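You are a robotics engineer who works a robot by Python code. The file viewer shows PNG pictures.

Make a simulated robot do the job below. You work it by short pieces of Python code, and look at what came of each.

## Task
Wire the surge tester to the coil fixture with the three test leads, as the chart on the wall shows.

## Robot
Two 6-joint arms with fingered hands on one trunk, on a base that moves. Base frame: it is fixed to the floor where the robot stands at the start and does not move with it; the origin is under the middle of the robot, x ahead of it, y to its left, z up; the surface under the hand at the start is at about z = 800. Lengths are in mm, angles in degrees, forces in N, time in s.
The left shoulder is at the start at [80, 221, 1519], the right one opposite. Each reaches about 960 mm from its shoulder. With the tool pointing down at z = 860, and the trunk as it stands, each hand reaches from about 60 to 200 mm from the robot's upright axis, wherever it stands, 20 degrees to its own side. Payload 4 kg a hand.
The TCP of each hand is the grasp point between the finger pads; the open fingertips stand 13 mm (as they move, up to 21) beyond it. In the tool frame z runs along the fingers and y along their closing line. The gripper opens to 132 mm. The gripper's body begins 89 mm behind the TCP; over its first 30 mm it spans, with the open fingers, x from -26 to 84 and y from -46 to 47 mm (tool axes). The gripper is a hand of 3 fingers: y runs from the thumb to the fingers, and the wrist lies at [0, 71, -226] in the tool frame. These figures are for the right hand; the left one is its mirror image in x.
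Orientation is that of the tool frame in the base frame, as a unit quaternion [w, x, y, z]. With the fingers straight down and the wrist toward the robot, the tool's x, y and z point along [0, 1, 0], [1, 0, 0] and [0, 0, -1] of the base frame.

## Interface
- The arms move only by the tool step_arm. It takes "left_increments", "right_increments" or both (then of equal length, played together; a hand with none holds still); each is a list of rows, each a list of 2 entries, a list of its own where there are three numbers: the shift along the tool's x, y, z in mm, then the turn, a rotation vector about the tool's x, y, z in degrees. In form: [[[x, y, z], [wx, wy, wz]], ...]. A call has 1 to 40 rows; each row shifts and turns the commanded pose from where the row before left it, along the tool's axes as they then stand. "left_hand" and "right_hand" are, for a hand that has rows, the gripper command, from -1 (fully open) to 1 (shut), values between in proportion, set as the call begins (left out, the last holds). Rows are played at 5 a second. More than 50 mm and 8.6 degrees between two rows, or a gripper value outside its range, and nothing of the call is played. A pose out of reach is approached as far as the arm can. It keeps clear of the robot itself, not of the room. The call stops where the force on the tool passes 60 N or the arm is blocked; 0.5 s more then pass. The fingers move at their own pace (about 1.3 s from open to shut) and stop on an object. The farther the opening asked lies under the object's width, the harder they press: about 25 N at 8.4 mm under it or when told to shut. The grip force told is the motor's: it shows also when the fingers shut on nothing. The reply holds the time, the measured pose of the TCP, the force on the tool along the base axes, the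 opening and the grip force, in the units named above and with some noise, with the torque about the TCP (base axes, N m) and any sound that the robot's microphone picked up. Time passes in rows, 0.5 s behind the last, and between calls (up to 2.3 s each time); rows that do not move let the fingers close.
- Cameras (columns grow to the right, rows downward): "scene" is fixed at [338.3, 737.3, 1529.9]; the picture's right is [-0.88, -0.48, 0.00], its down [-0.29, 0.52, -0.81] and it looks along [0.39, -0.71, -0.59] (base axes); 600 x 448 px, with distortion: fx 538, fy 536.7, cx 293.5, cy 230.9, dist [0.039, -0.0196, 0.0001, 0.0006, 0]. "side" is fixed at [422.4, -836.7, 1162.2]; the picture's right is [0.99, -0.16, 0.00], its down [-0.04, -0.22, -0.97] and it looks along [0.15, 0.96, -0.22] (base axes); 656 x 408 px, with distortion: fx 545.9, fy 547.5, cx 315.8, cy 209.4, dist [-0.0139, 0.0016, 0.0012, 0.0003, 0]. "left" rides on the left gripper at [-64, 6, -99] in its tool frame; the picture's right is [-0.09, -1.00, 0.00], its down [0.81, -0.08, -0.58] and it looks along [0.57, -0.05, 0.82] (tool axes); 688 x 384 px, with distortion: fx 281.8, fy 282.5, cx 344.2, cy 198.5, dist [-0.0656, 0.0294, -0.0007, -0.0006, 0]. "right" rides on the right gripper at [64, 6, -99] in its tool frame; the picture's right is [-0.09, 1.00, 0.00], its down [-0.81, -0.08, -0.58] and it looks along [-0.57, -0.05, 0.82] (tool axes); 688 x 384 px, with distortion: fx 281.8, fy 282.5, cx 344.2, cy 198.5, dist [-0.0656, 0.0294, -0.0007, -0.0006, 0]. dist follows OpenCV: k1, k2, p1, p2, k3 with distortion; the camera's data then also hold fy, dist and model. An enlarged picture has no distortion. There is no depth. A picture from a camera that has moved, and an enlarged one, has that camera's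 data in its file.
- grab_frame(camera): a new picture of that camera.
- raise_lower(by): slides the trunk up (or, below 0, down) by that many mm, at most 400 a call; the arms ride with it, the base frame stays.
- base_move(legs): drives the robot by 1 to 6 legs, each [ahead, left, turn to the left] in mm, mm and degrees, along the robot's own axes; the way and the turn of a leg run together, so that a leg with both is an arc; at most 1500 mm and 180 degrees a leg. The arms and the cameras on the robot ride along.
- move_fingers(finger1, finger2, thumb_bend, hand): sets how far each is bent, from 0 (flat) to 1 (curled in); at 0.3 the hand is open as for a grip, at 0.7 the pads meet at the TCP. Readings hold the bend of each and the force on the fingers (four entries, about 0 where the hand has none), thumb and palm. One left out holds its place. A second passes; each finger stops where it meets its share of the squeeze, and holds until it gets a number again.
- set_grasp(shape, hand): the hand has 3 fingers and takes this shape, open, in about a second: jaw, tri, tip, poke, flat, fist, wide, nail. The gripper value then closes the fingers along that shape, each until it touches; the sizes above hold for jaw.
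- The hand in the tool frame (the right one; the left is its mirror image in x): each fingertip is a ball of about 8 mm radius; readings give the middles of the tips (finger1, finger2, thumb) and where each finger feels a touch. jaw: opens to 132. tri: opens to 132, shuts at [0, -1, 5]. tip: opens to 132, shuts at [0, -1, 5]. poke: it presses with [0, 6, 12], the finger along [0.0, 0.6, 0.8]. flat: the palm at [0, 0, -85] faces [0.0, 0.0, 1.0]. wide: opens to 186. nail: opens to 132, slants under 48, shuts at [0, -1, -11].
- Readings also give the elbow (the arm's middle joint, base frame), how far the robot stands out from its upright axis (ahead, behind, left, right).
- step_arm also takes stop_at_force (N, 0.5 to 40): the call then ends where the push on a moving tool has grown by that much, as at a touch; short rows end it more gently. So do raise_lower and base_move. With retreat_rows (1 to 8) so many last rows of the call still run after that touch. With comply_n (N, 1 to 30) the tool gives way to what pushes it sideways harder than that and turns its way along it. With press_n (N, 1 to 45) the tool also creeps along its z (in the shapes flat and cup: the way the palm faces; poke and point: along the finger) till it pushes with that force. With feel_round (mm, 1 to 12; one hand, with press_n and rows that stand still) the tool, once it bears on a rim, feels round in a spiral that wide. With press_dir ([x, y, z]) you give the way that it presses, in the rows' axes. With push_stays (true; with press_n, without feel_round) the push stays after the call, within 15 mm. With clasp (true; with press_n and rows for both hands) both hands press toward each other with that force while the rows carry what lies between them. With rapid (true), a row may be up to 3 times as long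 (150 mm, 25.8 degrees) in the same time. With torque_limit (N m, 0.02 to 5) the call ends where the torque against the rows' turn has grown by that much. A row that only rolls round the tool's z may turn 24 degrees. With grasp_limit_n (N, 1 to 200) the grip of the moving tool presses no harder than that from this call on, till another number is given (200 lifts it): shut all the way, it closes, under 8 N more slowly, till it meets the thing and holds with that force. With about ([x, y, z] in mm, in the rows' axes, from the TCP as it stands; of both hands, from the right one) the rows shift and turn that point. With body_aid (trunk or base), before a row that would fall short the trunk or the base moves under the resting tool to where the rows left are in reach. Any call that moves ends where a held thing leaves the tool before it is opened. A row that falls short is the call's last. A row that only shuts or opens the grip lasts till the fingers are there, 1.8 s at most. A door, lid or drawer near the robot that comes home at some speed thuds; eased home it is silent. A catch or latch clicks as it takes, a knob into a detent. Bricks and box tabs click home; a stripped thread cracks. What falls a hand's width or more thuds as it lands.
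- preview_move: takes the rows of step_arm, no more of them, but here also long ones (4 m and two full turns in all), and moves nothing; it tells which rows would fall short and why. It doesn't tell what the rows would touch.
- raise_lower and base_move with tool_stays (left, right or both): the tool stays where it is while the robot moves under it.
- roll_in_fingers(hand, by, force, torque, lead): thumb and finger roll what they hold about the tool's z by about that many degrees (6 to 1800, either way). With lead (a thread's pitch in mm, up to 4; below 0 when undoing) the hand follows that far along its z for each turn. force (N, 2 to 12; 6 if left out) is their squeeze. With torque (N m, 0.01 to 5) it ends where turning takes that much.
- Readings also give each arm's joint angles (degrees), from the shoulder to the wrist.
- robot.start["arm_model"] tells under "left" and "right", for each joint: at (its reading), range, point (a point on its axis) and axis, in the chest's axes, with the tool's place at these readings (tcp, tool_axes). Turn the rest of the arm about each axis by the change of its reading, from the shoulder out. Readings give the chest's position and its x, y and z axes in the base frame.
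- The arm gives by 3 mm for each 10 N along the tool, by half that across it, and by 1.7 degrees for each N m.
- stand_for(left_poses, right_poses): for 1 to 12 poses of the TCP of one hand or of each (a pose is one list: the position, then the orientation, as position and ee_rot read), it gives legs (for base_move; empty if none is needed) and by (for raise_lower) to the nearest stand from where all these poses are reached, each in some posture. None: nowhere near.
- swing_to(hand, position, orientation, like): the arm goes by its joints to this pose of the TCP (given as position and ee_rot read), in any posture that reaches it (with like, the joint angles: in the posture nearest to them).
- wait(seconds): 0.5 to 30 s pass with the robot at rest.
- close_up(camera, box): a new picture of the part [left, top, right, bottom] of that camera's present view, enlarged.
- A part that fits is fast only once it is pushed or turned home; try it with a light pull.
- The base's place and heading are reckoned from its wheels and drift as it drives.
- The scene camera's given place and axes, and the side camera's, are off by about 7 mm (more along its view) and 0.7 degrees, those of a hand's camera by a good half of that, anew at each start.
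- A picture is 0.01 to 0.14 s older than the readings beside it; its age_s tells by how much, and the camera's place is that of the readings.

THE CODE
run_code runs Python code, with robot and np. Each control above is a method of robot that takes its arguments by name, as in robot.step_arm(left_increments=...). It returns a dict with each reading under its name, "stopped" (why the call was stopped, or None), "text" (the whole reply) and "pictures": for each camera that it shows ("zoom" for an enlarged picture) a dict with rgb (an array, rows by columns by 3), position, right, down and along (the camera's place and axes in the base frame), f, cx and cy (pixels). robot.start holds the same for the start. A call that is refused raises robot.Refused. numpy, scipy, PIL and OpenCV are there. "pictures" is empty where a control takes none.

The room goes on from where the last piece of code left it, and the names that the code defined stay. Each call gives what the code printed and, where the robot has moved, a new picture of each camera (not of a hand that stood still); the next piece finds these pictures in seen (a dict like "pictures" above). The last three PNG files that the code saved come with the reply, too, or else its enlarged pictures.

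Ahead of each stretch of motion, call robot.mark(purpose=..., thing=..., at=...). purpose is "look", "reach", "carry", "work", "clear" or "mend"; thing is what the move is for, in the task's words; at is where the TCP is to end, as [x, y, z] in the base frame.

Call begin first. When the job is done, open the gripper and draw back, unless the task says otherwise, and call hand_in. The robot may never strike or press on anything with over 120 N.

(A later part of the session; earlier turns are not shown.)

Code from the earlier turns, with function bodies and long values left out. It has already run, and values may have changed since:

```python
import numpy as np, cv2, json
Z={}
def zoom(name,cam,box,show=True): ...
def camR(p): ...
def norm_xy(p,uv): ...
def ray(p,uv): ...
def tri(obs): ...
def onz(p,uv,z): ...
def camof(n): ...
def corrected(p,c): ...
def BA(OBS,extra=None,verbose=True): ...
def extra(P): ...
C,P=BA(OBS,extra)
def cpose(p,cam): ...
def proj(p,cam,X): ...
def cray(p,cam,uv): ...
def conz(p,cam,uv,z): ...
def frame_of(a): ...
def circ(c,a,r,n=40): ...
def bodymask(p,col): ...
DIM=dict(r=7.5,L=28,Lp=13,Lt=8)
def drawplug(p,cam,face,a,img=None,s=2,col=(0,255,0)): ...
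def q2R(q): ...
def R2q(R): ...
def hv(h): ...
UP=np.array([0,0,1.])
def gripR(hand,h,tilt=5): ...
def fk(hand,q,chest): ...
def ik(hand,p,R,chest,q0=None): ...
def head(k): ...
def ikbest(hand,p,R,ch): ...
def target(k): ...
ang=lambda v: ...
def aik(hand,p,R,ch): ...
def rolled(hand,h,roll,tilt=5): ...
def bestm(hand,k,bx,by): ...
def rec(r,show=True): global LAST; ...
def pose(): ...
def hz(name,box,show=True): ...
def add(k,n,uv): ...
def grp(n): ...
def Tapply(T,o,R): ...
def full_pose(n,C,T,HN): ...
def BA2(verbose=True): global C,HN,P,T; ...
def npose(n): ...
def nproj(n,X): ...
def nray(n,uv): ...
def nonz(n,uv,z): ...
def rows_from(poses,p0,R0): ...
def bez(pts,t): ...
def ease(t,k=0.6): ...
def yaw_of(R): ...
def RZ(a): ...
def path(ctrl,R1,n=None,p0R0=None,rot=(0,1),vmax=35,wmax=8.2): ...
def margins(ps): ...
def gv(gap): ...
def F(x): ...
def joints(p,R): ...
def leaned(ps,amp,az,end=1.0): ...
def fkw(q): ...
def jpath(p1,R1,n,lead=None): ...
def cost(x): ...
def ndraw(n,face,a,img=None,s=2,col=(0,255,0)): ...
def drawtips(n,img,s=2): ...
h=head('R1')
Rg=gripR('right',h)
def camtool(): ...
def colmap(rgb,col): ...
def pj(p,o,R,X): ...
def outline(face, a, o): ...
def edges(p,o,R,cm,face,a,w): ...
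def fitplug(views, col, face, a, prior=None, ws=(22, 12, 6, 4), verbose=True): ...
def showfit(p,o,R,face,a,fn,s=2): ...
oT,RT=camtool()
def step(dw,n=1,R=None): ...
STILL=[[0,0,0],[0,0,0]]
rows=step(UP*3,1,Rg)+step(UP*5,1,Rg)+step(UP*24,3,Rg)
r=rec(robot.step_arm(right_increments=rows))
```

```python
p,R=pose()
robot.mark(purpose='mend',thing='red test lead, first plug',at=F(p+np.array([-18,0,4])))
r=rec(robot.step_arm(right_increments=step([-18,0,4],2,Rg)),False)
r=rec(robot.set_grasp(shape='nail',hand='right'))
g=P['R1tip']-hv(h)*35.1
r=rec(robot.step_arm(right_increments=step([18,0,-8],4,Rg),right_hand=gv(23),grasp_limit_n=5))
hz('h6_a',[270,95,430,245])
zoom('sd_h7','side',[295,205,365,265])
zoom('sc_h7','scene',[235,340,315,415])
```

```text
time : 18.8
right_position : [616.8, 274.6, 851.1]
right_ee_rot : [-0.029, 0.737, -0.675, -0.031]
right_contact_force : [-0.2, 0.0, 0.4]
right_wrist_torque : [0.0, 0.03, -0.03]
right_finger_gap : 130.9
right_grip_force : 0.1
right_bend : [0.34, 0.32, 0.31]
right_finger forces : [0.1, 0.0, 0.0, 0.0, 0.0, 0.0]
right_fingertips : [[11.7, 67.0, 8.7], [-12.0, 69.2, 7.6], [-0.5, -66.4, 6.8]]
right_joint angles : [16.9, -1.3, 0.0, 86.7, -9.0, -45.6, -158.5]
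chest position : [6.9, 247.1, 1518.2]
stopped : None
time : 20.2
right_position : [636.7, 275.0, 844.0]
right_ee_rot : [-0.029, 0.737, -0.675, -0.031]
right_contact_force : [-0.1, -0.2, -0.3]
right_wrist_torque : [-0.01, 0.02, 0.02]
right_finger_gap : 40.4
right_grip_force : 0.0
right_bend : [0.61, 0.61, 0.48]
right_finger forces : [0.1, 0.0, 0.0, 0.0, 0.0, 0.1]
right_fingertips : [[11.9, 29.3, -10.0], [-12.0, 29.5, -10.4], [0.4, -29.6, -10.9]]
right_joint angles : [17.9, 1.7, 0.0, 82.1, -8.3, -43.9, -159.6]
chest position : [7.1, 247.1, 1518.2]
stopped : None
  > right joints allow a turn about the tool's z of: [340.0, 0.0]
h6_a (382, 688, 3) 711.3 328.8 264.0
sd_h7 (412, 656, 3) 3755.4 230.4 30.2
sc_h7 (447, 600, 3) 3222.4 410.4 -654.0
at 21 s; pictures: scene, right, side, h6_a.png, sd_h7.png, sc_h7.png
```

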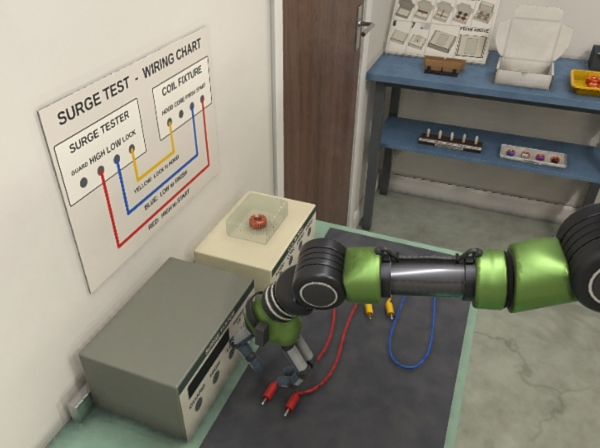

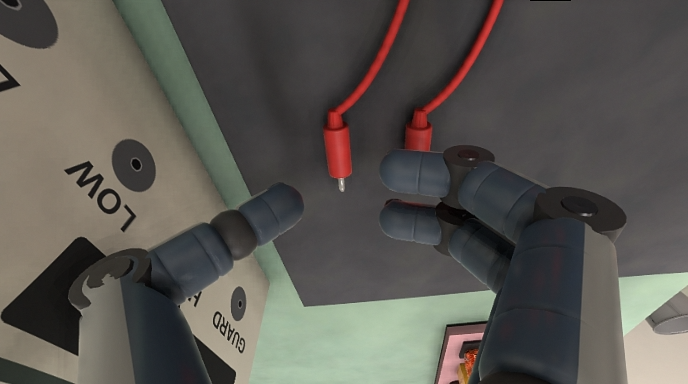

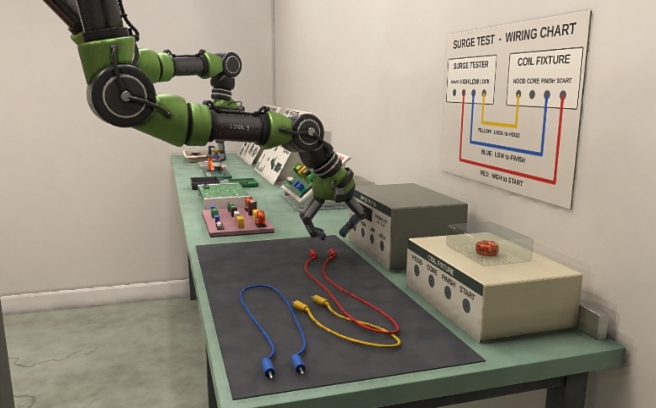

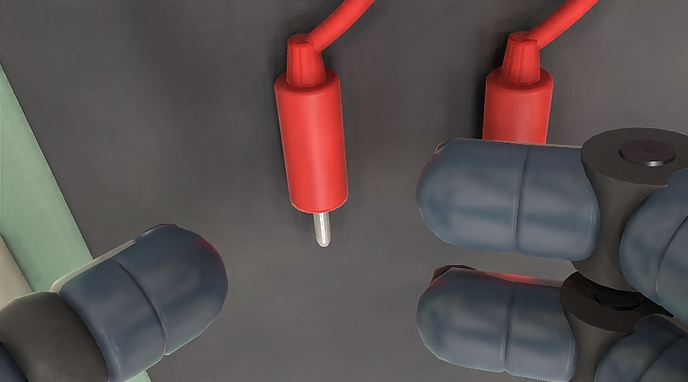

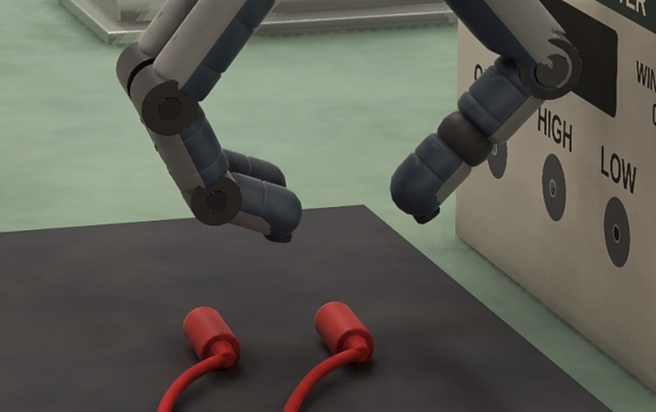

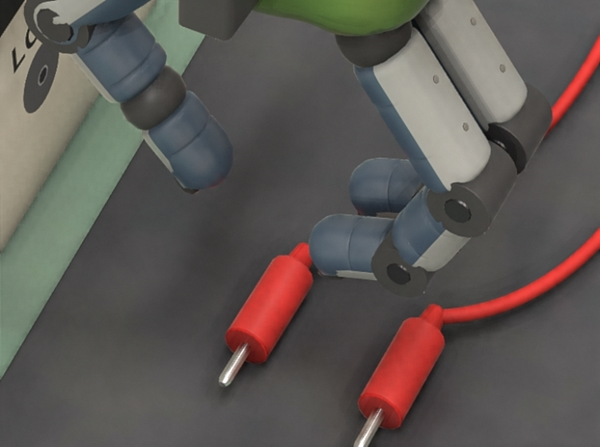

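```python
r=rec(robot.wait(seconds=0.5))
hz('h7_a',[270,95,450,245])
zoom('sd_h8','side',[295,205,365,265])
```

```text
time : 21.1
right_position : [636.4, 274.9, 843.9]
right_ee_rot : [-0.029, 0.737, -0.675, -0.031]
right_contact_force : [0.0, 0.6, -0.4]
right_wrist_torque : [0.01, -0.02, 0.0]
right_finger_gap : 23.9
right_grip_force : 0.0
right_bend : [0.68, 0.69, 0.48]
right_finger forces : [0.0, 0.0, 0.1, 0.0, 0.0, 0.1]
right_fingertips : [[11.9, 20.1, -11.3], [-11.8, 20.9, -11.3], [-0.4, -18.3, -13.1]]
right_joint angles : [17.9, 1.6, 0.0, 82.1, -8.3, -43.9, -159.5]
chest position : [6.9, 247.0, 1518.2]
stopped : None
right_mean force : [0.13, 0.17, -0.29]
h7_a (382, 688, 3) 709.3 303.0 263.9
sd_h8 (412, 656, 3) 3755.4 230.4 30.2
at 21 s; pictures: scene, right, side, h7_a.png, sd_h8.png
```

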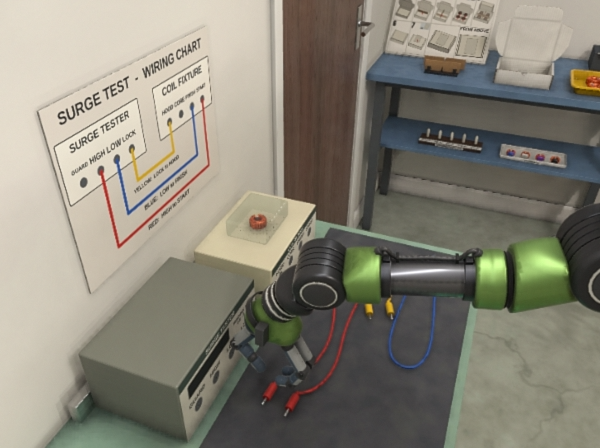

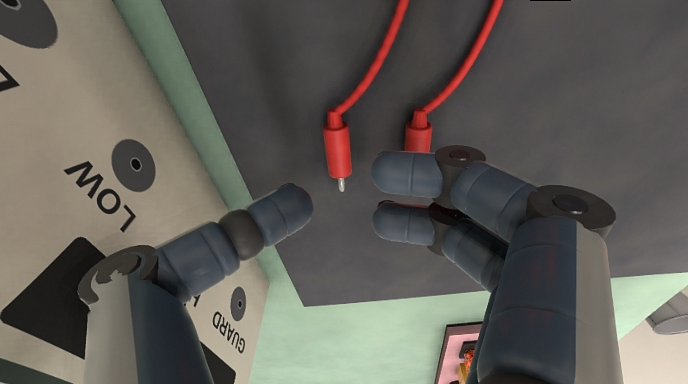

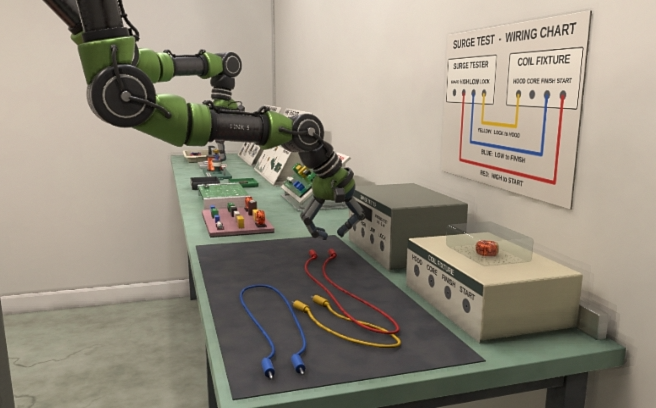

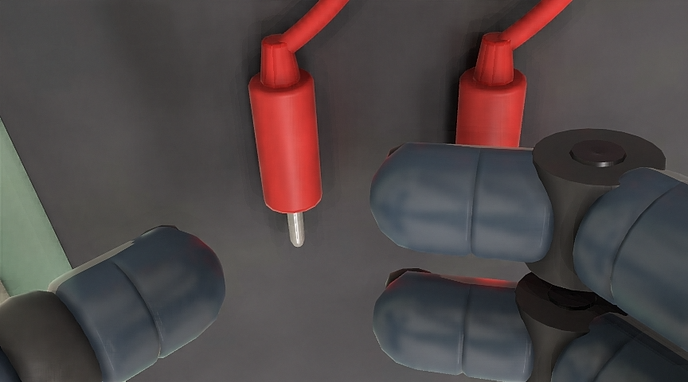

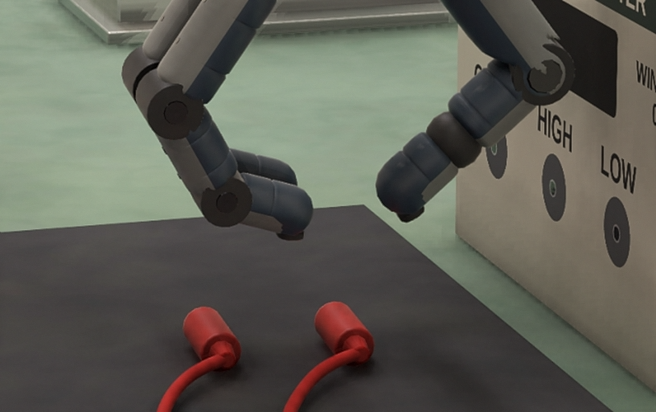

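```python
TILT=3
h=head('R2');Rg=gripR('right',h,TILT)
g=P['R2tip']-hv(h)*(13.5+21.4);g[2]=824
p0,R0=pose();p0=np.array([636.3,275.2,844.2])
rows,ps=path([[g[0],g[1],842],g],Rg,n=5,p0R0=(p0,R0))
robot.mark(purpose='reach',thing='red test lead, first plug',at=F(g))
r=rec(robot.step_arm(right_increments=rows));print(F(g),h)
hz('h8_a',[270,100,430,250],False)
oT=np.array([64.0,7.4,-100.3])
def tcp_from_cam(pic,R): return np.array(pic['position'])-R@np.array([64.0,6.3,-100.0])
p,R=pose();print(tcp_from_cam(Z['h8_a'],R))
face=P['R2tip']-hv(h)*13.5
ft,at=fitplug([(Z['h8_a'],oT,RT,None)],'R',R.T@(face-p),R.T@hv(h),prior=lambda f,b:[(R@b)[2]/0.002])
print(R@ft,p+R@ft,np.degrees(np.arctan2((R@at)[1],(R@at)[0])))
showfit(Z['h8_a'],oT,RT,ft,at,'a.png');
```

```text
time : 22.8
right_position : [596.2, 272.1, 824.7]
right_ee_rot : [-0.018, 0.737, -0.675, -0.019]
right_contact_force : [0.1, 0.2, -0.4]
right_wrist_torque : [-0.03, 0.01, 0.01]
right_finger_gap : 21.9
right_grip_force : 0.0
right_bend : [0.69, 0.68, 0.48]
right_finger forces : [0.0, 0.1, 0.0, 0.1, 0.0, 0.1]
right_fingertips : [[11.9, 19.3, -10.5], [-11.4, 20.0, -9.9], [0.3, -20.8, -12.5]]
right_joint angles : [15.0, -3.2, 0.0, 84.0, -13.5, -42.1, -154.4]
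chest position : [6.7, 247.0, 1518.2]
stopped : None
  > right joints allow a turn about the tool's z of: [340.0, -10.0]
[596.6, 271.8, 824.0] 95.15581951827379
h8_a (382, 688, 3) 711.7 328.8 251.3
[596.5 271.9 824.1]
fit [-18.77, -0.05, 15.85] [-0.999, -0.004, 0.053] n [76] med 0.64
[ -1.7  19.5 -14.8] [594.5 291.6 809.9] 94.78217184153058
at 23 s; pictures: scene, right, side, a.png
```

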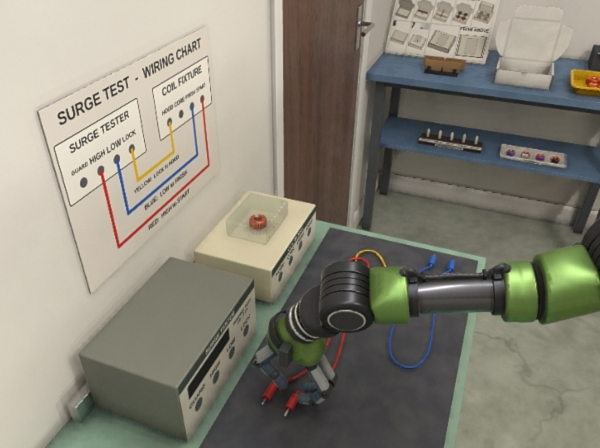

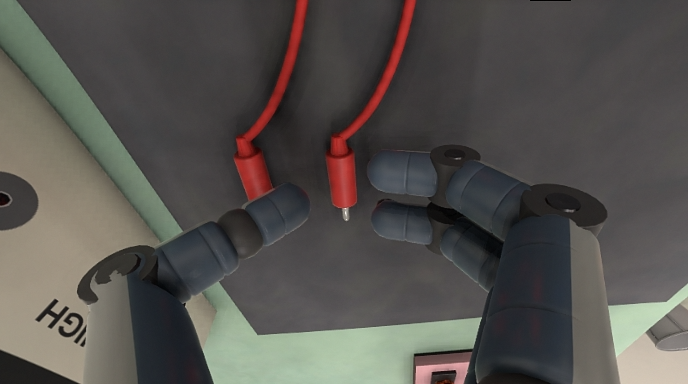

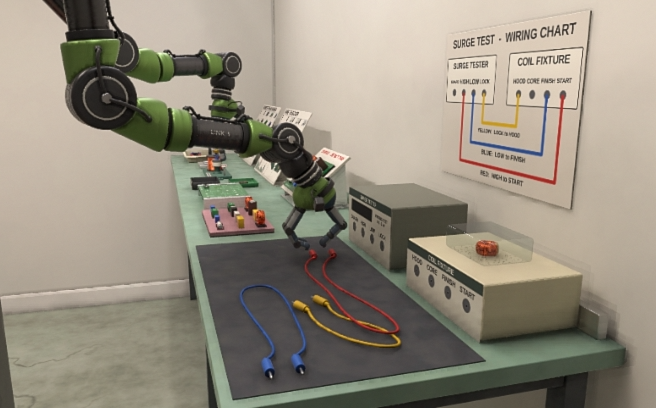

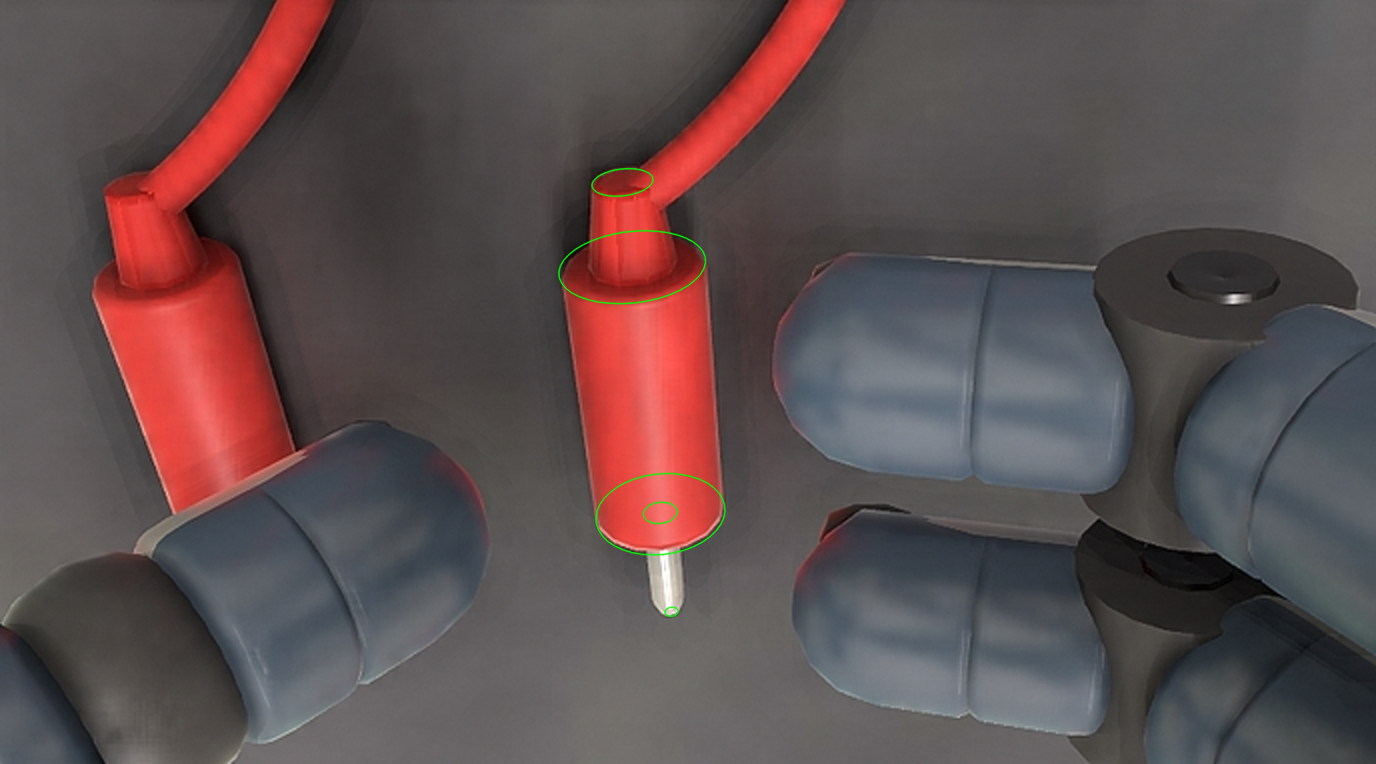

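```python
robot.mark(purpose='reach',thing='red test lead, first plug',at=[596.6,270.5,802])
rows=step(-hv(h)*1.5-UP*8,1,Rg)+step(-UP*7,1,Rg)+step(-UP*3.5,1,Rg)
r=rec(robot.step_arm(right_increments=rows,stop_at_force=4),False);print(r['right_position'],r['stopped'])
r=rec(robot.step_arm(right_increments=[STILL]*5,press_n=3))
hz('h9_a',[270,110,430,260])
zoom('sd_h9','side',[285,220,355,280])
zoom('sc_h9','scene',[250,360,330,435])
```

```text
[596.4, 269.5, 805.3] None
time : 25.7
right_position : [597.5, 271.9, 800.4]
right_ee_rot : [-0.019, 0.737, -0.675, -0.018]
right_contact_force : [1.3, -2.0, 2.4]
right_wrist_torque : [-0.03, -0.11, -0.06]
right_finger_gap : 22.5
right_grip_force : 0.1
right_bend : [0.69, 0.68, 0.48]
right_finger forces : [0.0, 0.1, 0.0, 0.0, 3.2, 0.1]
right_fingertips : [[12.2, 19.2, -11.5], [-11.4, 20.0, -9.9], [0.3, -20.2, -12.2]]
right_joint angles : [15.3, -1.9, 0.0, 78.5, -14.6, -37.7, -153.2]
chest position : [6.4, 246.6, 1518.2]
stopped : None
  > right joints allow a turn about the tool's z of: [340.0, -10.0]
right_mean force : [0.27, -0.15, 1.28]
right_touch : [None, None, [4.7, -20.1, -1.9]]
h9_a (382, 688, 3) 712.1 328.8 225.5
sd_h9 (412, 656, 3) 3755.4 299.1 -72.9
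sc_h9 (447, 600, 3) 3229.5 320.9 -775.1
at 26 s; pictures: scene, right, side, h9_a.png, sd_h9.png, sc_h9.png
```

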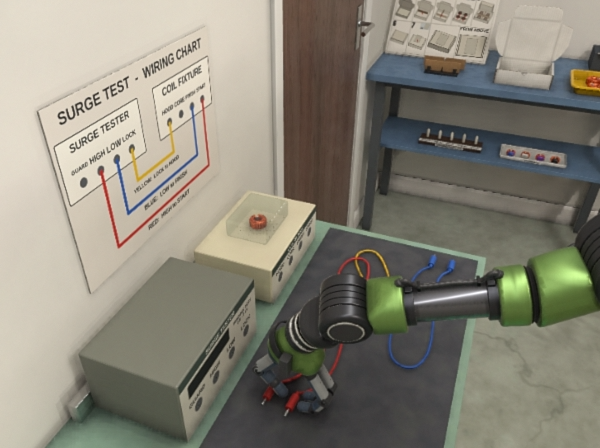

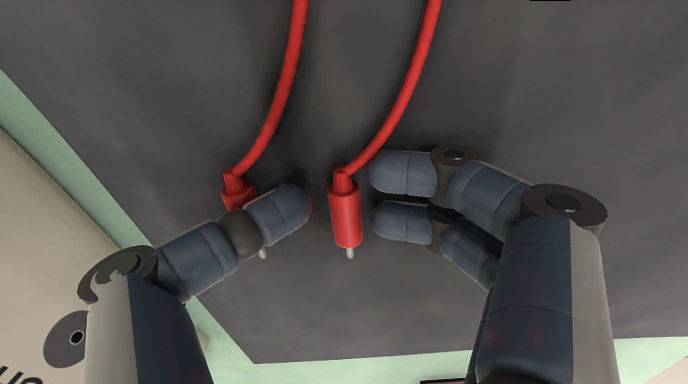

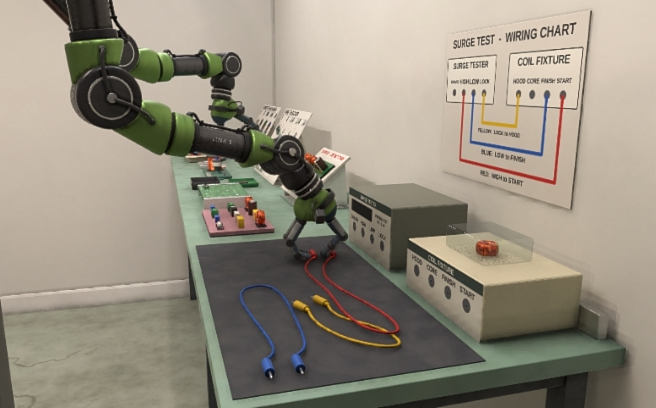

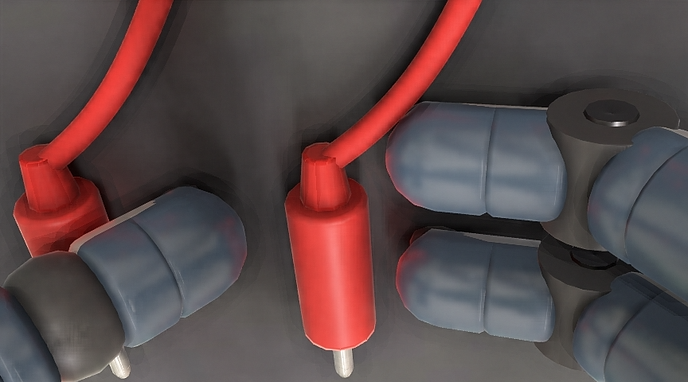

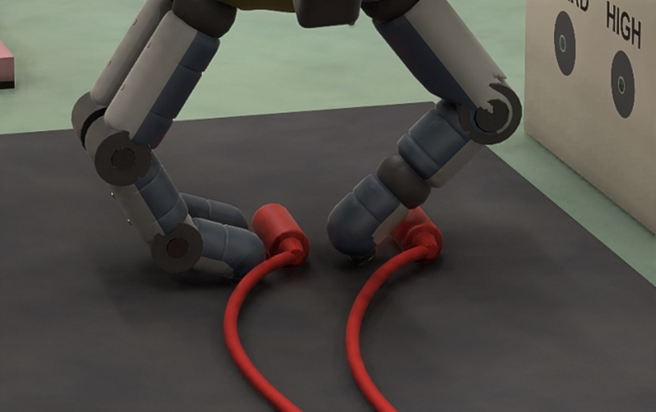

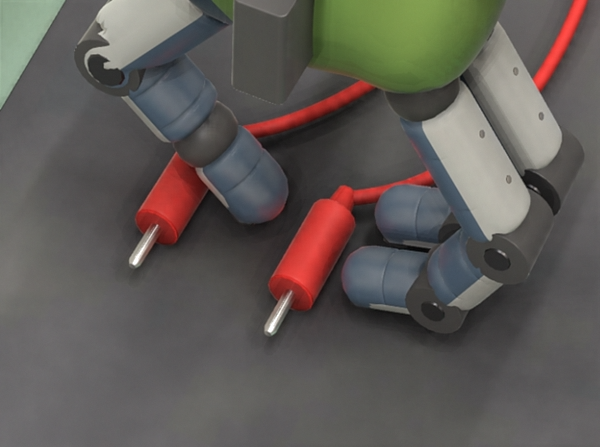

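```python
r=rec(robot.step_arm(right_increments=[STILL]*6,right_hand=1,grasp_limit_n=5,press_n=3))
hz('h10_a',[270,120,430,270])
zoom('sd_h10','side',[285,220,355,280])
zoom('sc_h10','scene',[250,360,330,435])
```

```text
time : 27.6
right_position : [597.2, 272.4, 800.5]
right_ee_rot : [-0.018, 0.737, -0.675, -0.018]
right_contact_force : [-0.1, 0.2, 2.1]
right_wrist_torque : [0.02, -0.03, 0.0]
right_finger_gap : 7.5
right_grip_force : 5.5
right_bend : [0.75, 0.73, 0.52]
right_finger forces : [0.9, 1.8, 0.1, 0.0, 6.5, 0.1]
right_fingertips : [[12.0, 5.3, -9.3], [-12.2, 12.0, -10.5], [0.6, -16.2, -12.4]]
right_joint angles : [15.3, -2.0, 0.0, 78.6, -14.5, -37.9, -153.3]
chest position : [6.8, 247.1, 1518.2]
stopped : None
  > right joints allow a turn about the tool's z of: [340.0, -10.0]
right_mean force : [-0.87, 0.77, 3.09]
right_touch : [[6.9, 3.2, -9.3], [-12.8, 5.8, -9.2], [2.1, -9.8, -8.1]]
h10_a (382, 688, 3) 712.5 328.8 199.8
sd_h10 (412, 656, 3) 3755.4 299.1 -72.9
sc_h10 (447, 600, 3) 3229.5 320.9 -775.1
at 28 s; pictures: scene, right, side, h10_a.png, sd_h10.png, sc_h10.png
```

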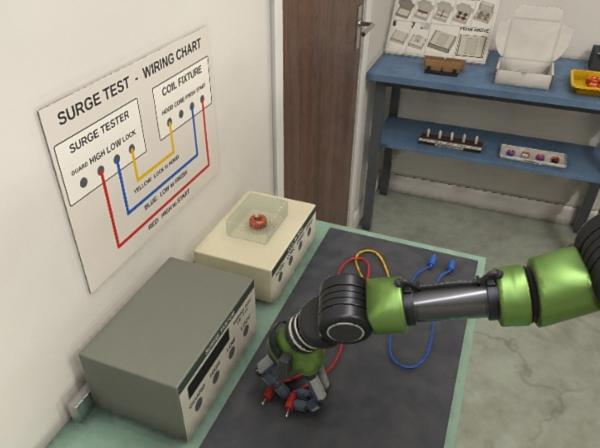

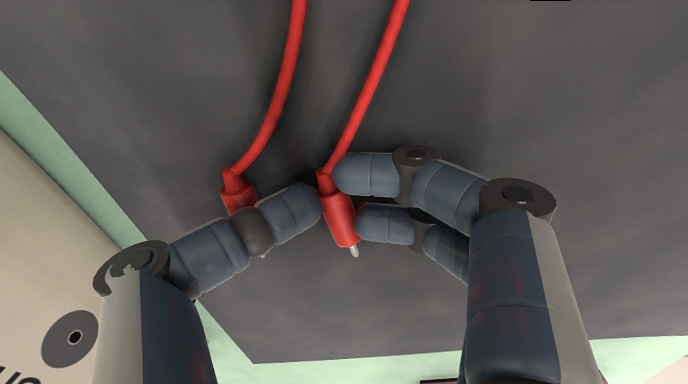

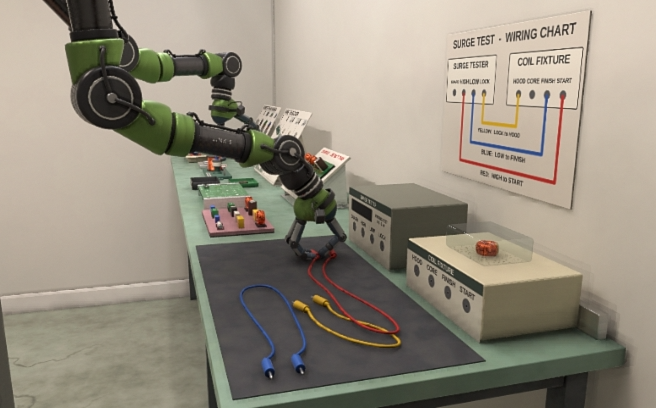

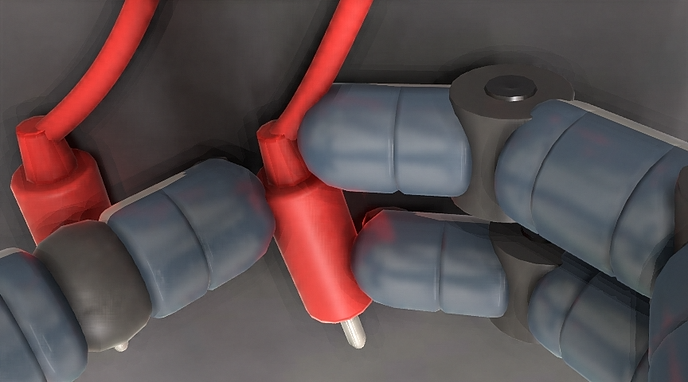

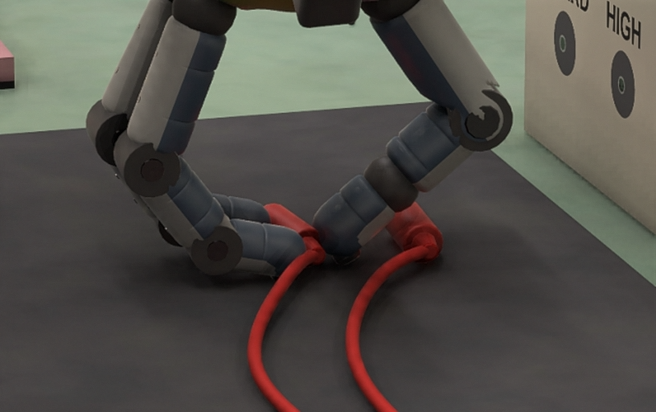

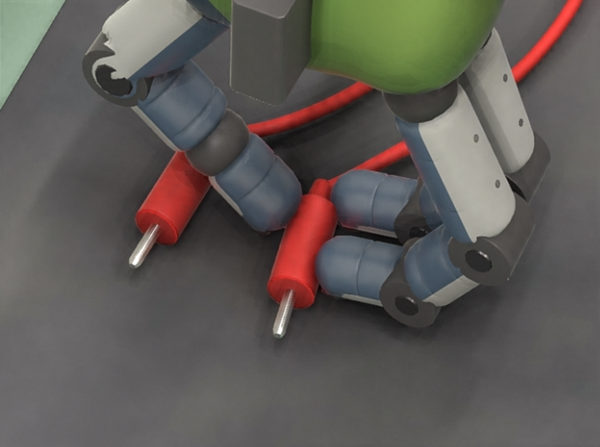

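```python
DIM.update(r=6.5,L=27.3,Lp=14,Lt=8.5)
for n,f0,a0 in [('h8_a',[-18.8,0,15.8],[-1,0,.05]),('h9_a',[-21,0,-7],[-1,0,.05]),('h10_a',[-22,1.5,-7],[-.97,.24,.05])]:
    p,R=Z[n]['tcp']
    for L in [26,27,28]:
        DIM['L']=L
        ft,at=fitplug([(Z[n],oT,RT,None)],'R',f0,np.array(a0)/np.linalg.norm(a0),prior=lambda f,b:[(R@b)[2]/0.002],ws=(16,10,6,4,3))
        print(n,L,(tcp_from_cam(Z[n],R)+R@ft),p+R@ft)
    DIM['L']=27
    ft,at=fitplug([(Z[n],oT,RT,None)],'R',f0,np.array(a0)/np.linalg.norm(a0),prior=lambda f,b:[(R@b)[2]/0.002],ws=(16,10,6,4,3),verbose=False)
    showfit(Z[n],oT,RT,ft,at,n+'f.png')
```

```text
fit [-16.69, 0.06, 13.86] [-0.999, -0.008, 0.052] n [74] med 0.29
h8_a 26 [594.9 289.3 811.1] [594.6 289.4 811.7]
fit [-17.5, 0.0, 14.82] [-0.999, -0.007, 0.052] n [75] med 0.26
h8_a 27 [594.9 290.1 810.2] [594.6 290.3 810.8]
fit [-17.35, 0.02, 14.66] [-0.999, -0.008, 0.052] n [70] med 0.25
h8_a 28 [594.9 290.  810.4] [594.6 290.1 811. ]
fit [-23.11, 1.01, -6.6] [-0.999, -0.013, 0.052] n [70] med 0.21
h9_a 26 [595.7 291.5 807.9] [594.5 294.5 808.2]
fit [-22.6, 1.04, -7.0] [-0.999, -0.012, 0.052] n [76] med 0.31
h9_a 27 [595.7 291.  808.3] [594.5 293.9 808.6]
fit [-23.42, 1.0, -6.32] [-0.999, -0.012, 0.052] n [76] med 0.26
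h9_a 28 [595.6 291.8 807.6] [594.5 294.8 807.9]
fit [-22.66, 1.42, -6.48] [-0.982, 0.182, 0.05] n [49] med 0.25
h10_a 26 [595.2 293.3 807.7] [593.8 294.5 808.1]
fit [-28.6, 0.4, -0.6] [-0.991, 0.125, 0.05] n [50] med 0.76
h10_a 27 [595.6 299.6 802.1] [594.3 300.8 802.5]
fit [-28.34, 0.48, -0.82] [-0.991, 0.128, 0.05] n [46] med 0.7
h10_a 28 [595.6 299.3 802.4] [594.2 300.5 802.8]
at 28 s; pictures: h8_af.png, h9_af.png, h10_af.png
```

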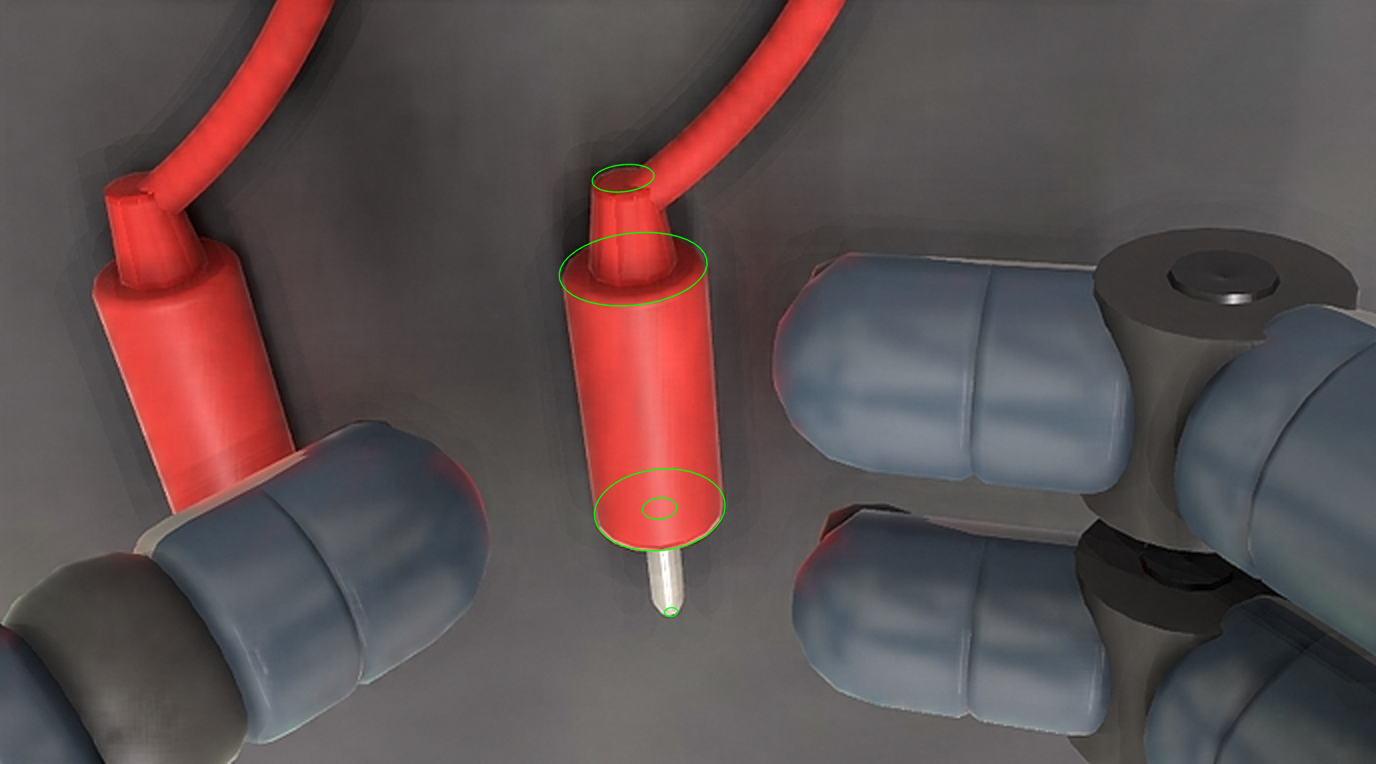

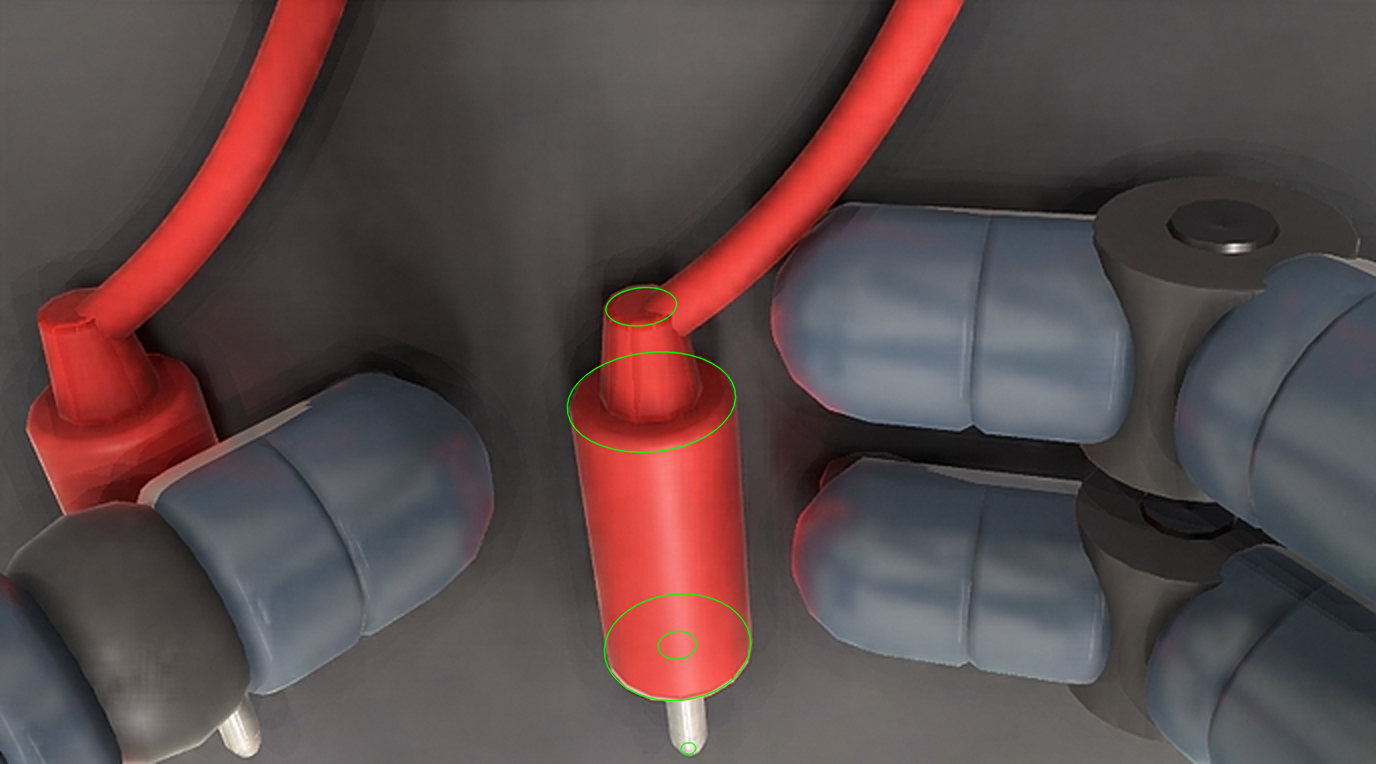

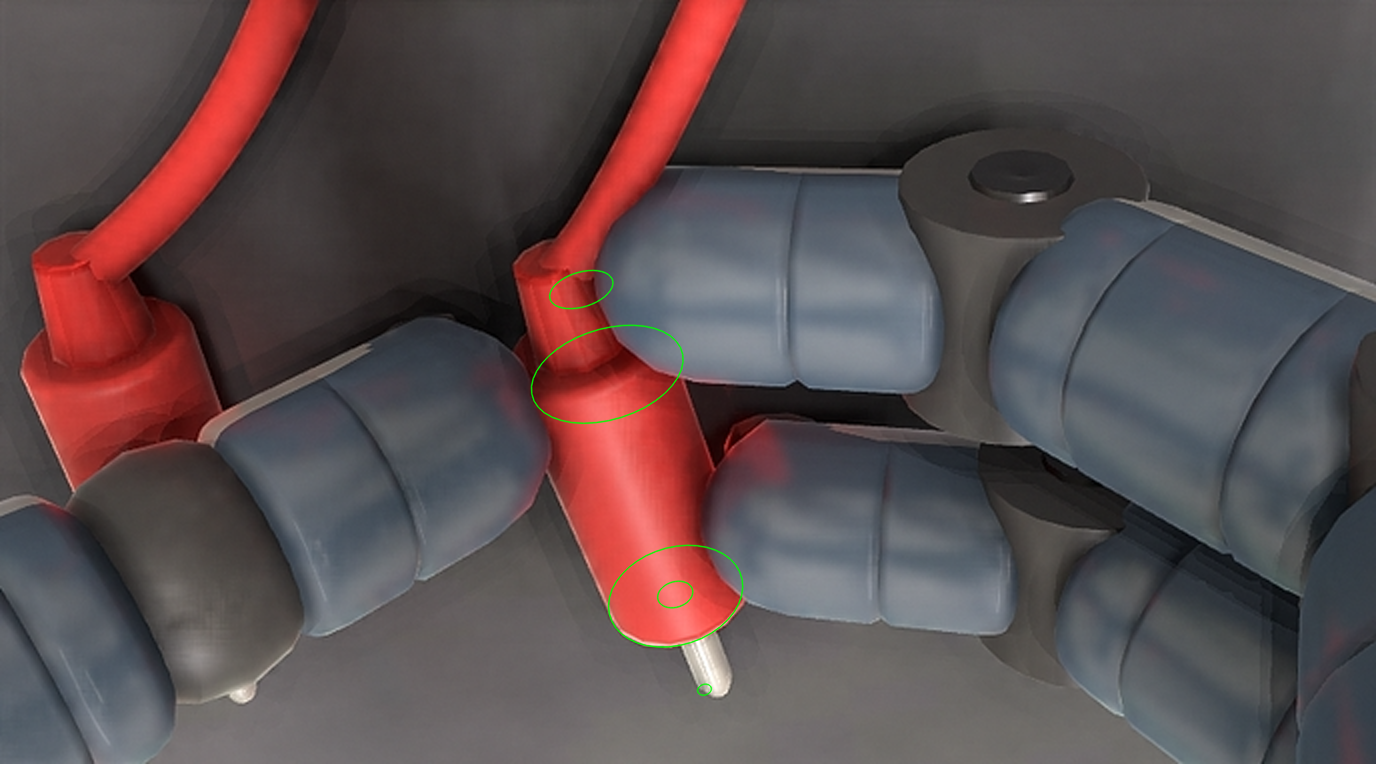

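```python
DIM.update(r=6.5,L=26.3,Lp=14.3,Lt=9)
robot.mark(purpose='mend',thing='red test lead, first plug',at=[596.5,274,801])
rows=step(UP*1.2,1,Rg)+[STILL]+step(hv(h)*2.5,1,Rg)
r=rec(robot.step_arm(right_increments=rows,right_hand=gv(19),grasp_limit_n=7.9))
hz('h11_a',[270,120,430,270],False)
p,R=pose()
ft,at=fitplug([(Z['h11_a'],oT,RT,None)],'R',[-20.5,1.4,-6],np.array([-.98,.18,.05]),prior=lambda f,b:[(R@b)[2]/0.002],ws=(16,10,6,4,3))
showfit(Z['h11_a'],oT,RT,ft,at,'a.png');
```

```text
time : 28.8
right_position : [596.3, 273.6, 801.5]
right_ee_rot : [-0.018, 0.737, -0.675, -0.02]
right_contact_force : [0.4, 0.5, 0.5]
right_wrist_torque : [0.03, -0.01, 0.01]
right_finger_gap : 19.9
right_grip_force : 0.1
right_bend : [0.7, 0.7, 0.48]
right_finger forces : [0.0, 0.0, 0.0, 0.0, 0.1, 0.0]
right_fingertips : [[11.7, 17.9, -11.6], [-12.1, 18.4, -10.8], [-0.2, -19.1, -12.3]]
right_joint angles : [15.0, -2.0, 0.0, 78.7, -14.7, -38.1, -152.8]
chest position : [6.8, 247.1, 1518.2]
stopped : None
  > right joints allow a turn about the tool's z of: [340.0, -10.0]
h11_a (382, 688, 3) 712.5 328.8 199.8
fit [-18.77, 0.67, -6.92] [-0.996, 0.077, 0.054] n [71] med 0.16
at 29 s; pictures: scene, right, side, a.png
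```

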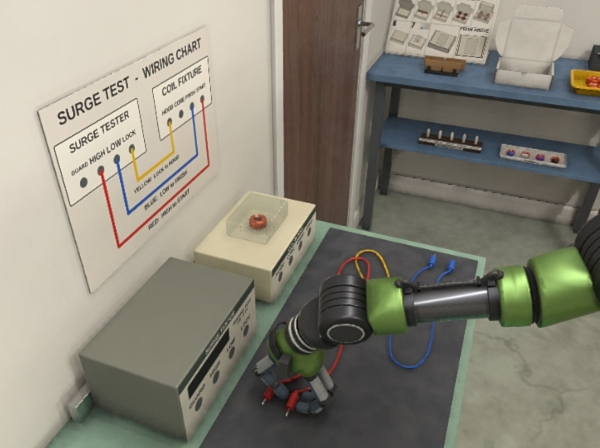

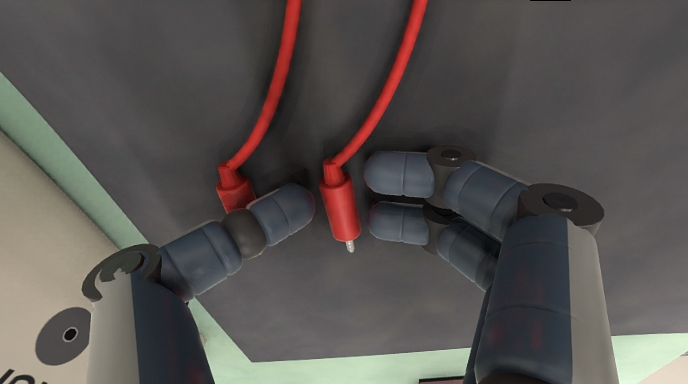

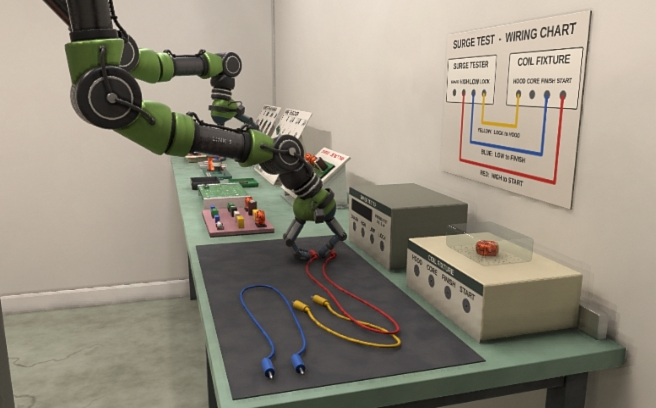

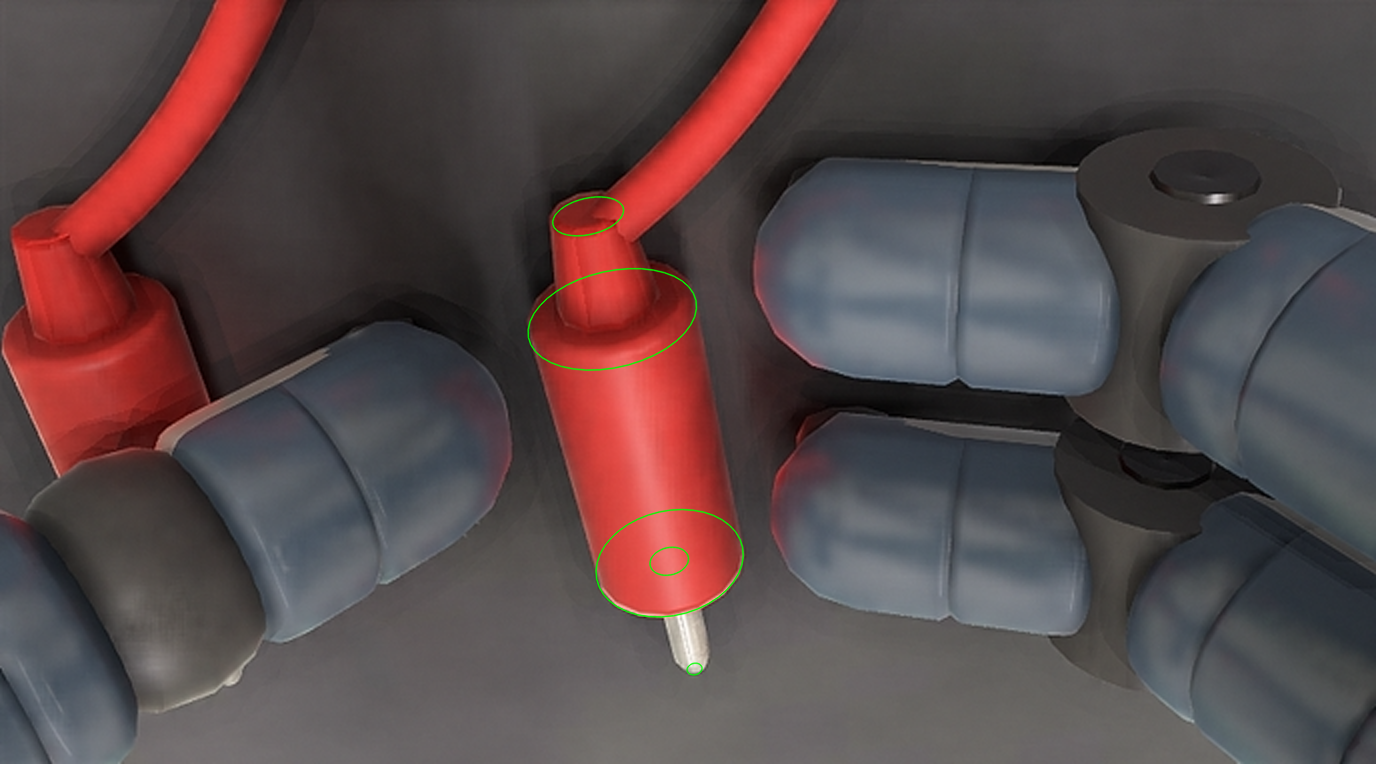

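```python
r=rec(robot.step_arm(right_increments=step(-UP*1.0-hv(h)*0.8,1,Rg)+[STILL]*5,right_hand=gv(6),grasp_limit_n=7.9))
hz('h12_a',[270,120,430,270])
zoom('sd_h12','side',[285,220,355,280])
zoom('sc_h12','scene',[250,360,330,435])
```

```text
time : 30.1
right_position : [596.8, 270.7, 800.7]
right_ee_rot : [-0.018, 0.737, -0.675, -0.02]
right_contact_force : [-0.3, 1.3, 0.8]
right_wrist_torque : [0.0, 0.03, -0.02]
right_finger_gap : 10.1
right_grip_force : 7.9
right_bend : [0.73, 0.72, 0.55]
right_finger forces : [0.4, 2.3, 0.0, 0.0, 4.4, 0.0]
right_fingertips : [[12.0, 12.4, -12.1], [-12.1, 13.6, -11.6], [-0.1, -12.0, -13.7]]
right_joint angles : [15.2, -2.0, 0.0, 78.6, -14.6, -38.0, -153.1]
chest position : [6.7, 247.0, 1518.2]
stopped : None
  > right joints allow a turn about the tool's z of: [340.0, -10.0]
right_mean force : [-0.14, 0.16, 0.07]
right_touch : [[5.8, 6.3, -12.0], [-11.7, 6.9, -9.1], [0.2, -5.3, -10.3]]
h12_a (382, 688, 3) 712.5 328.8 199.8
sd_h12 (412, 656, 3) 3755.4 299.1 -72.9
sc_h12 (447, 600, 3) 3229.5 320.9 -775.1
at 33 s; pictures: scene, right, side, h12_a.png, sd_h12.png, sc_h12.png
```

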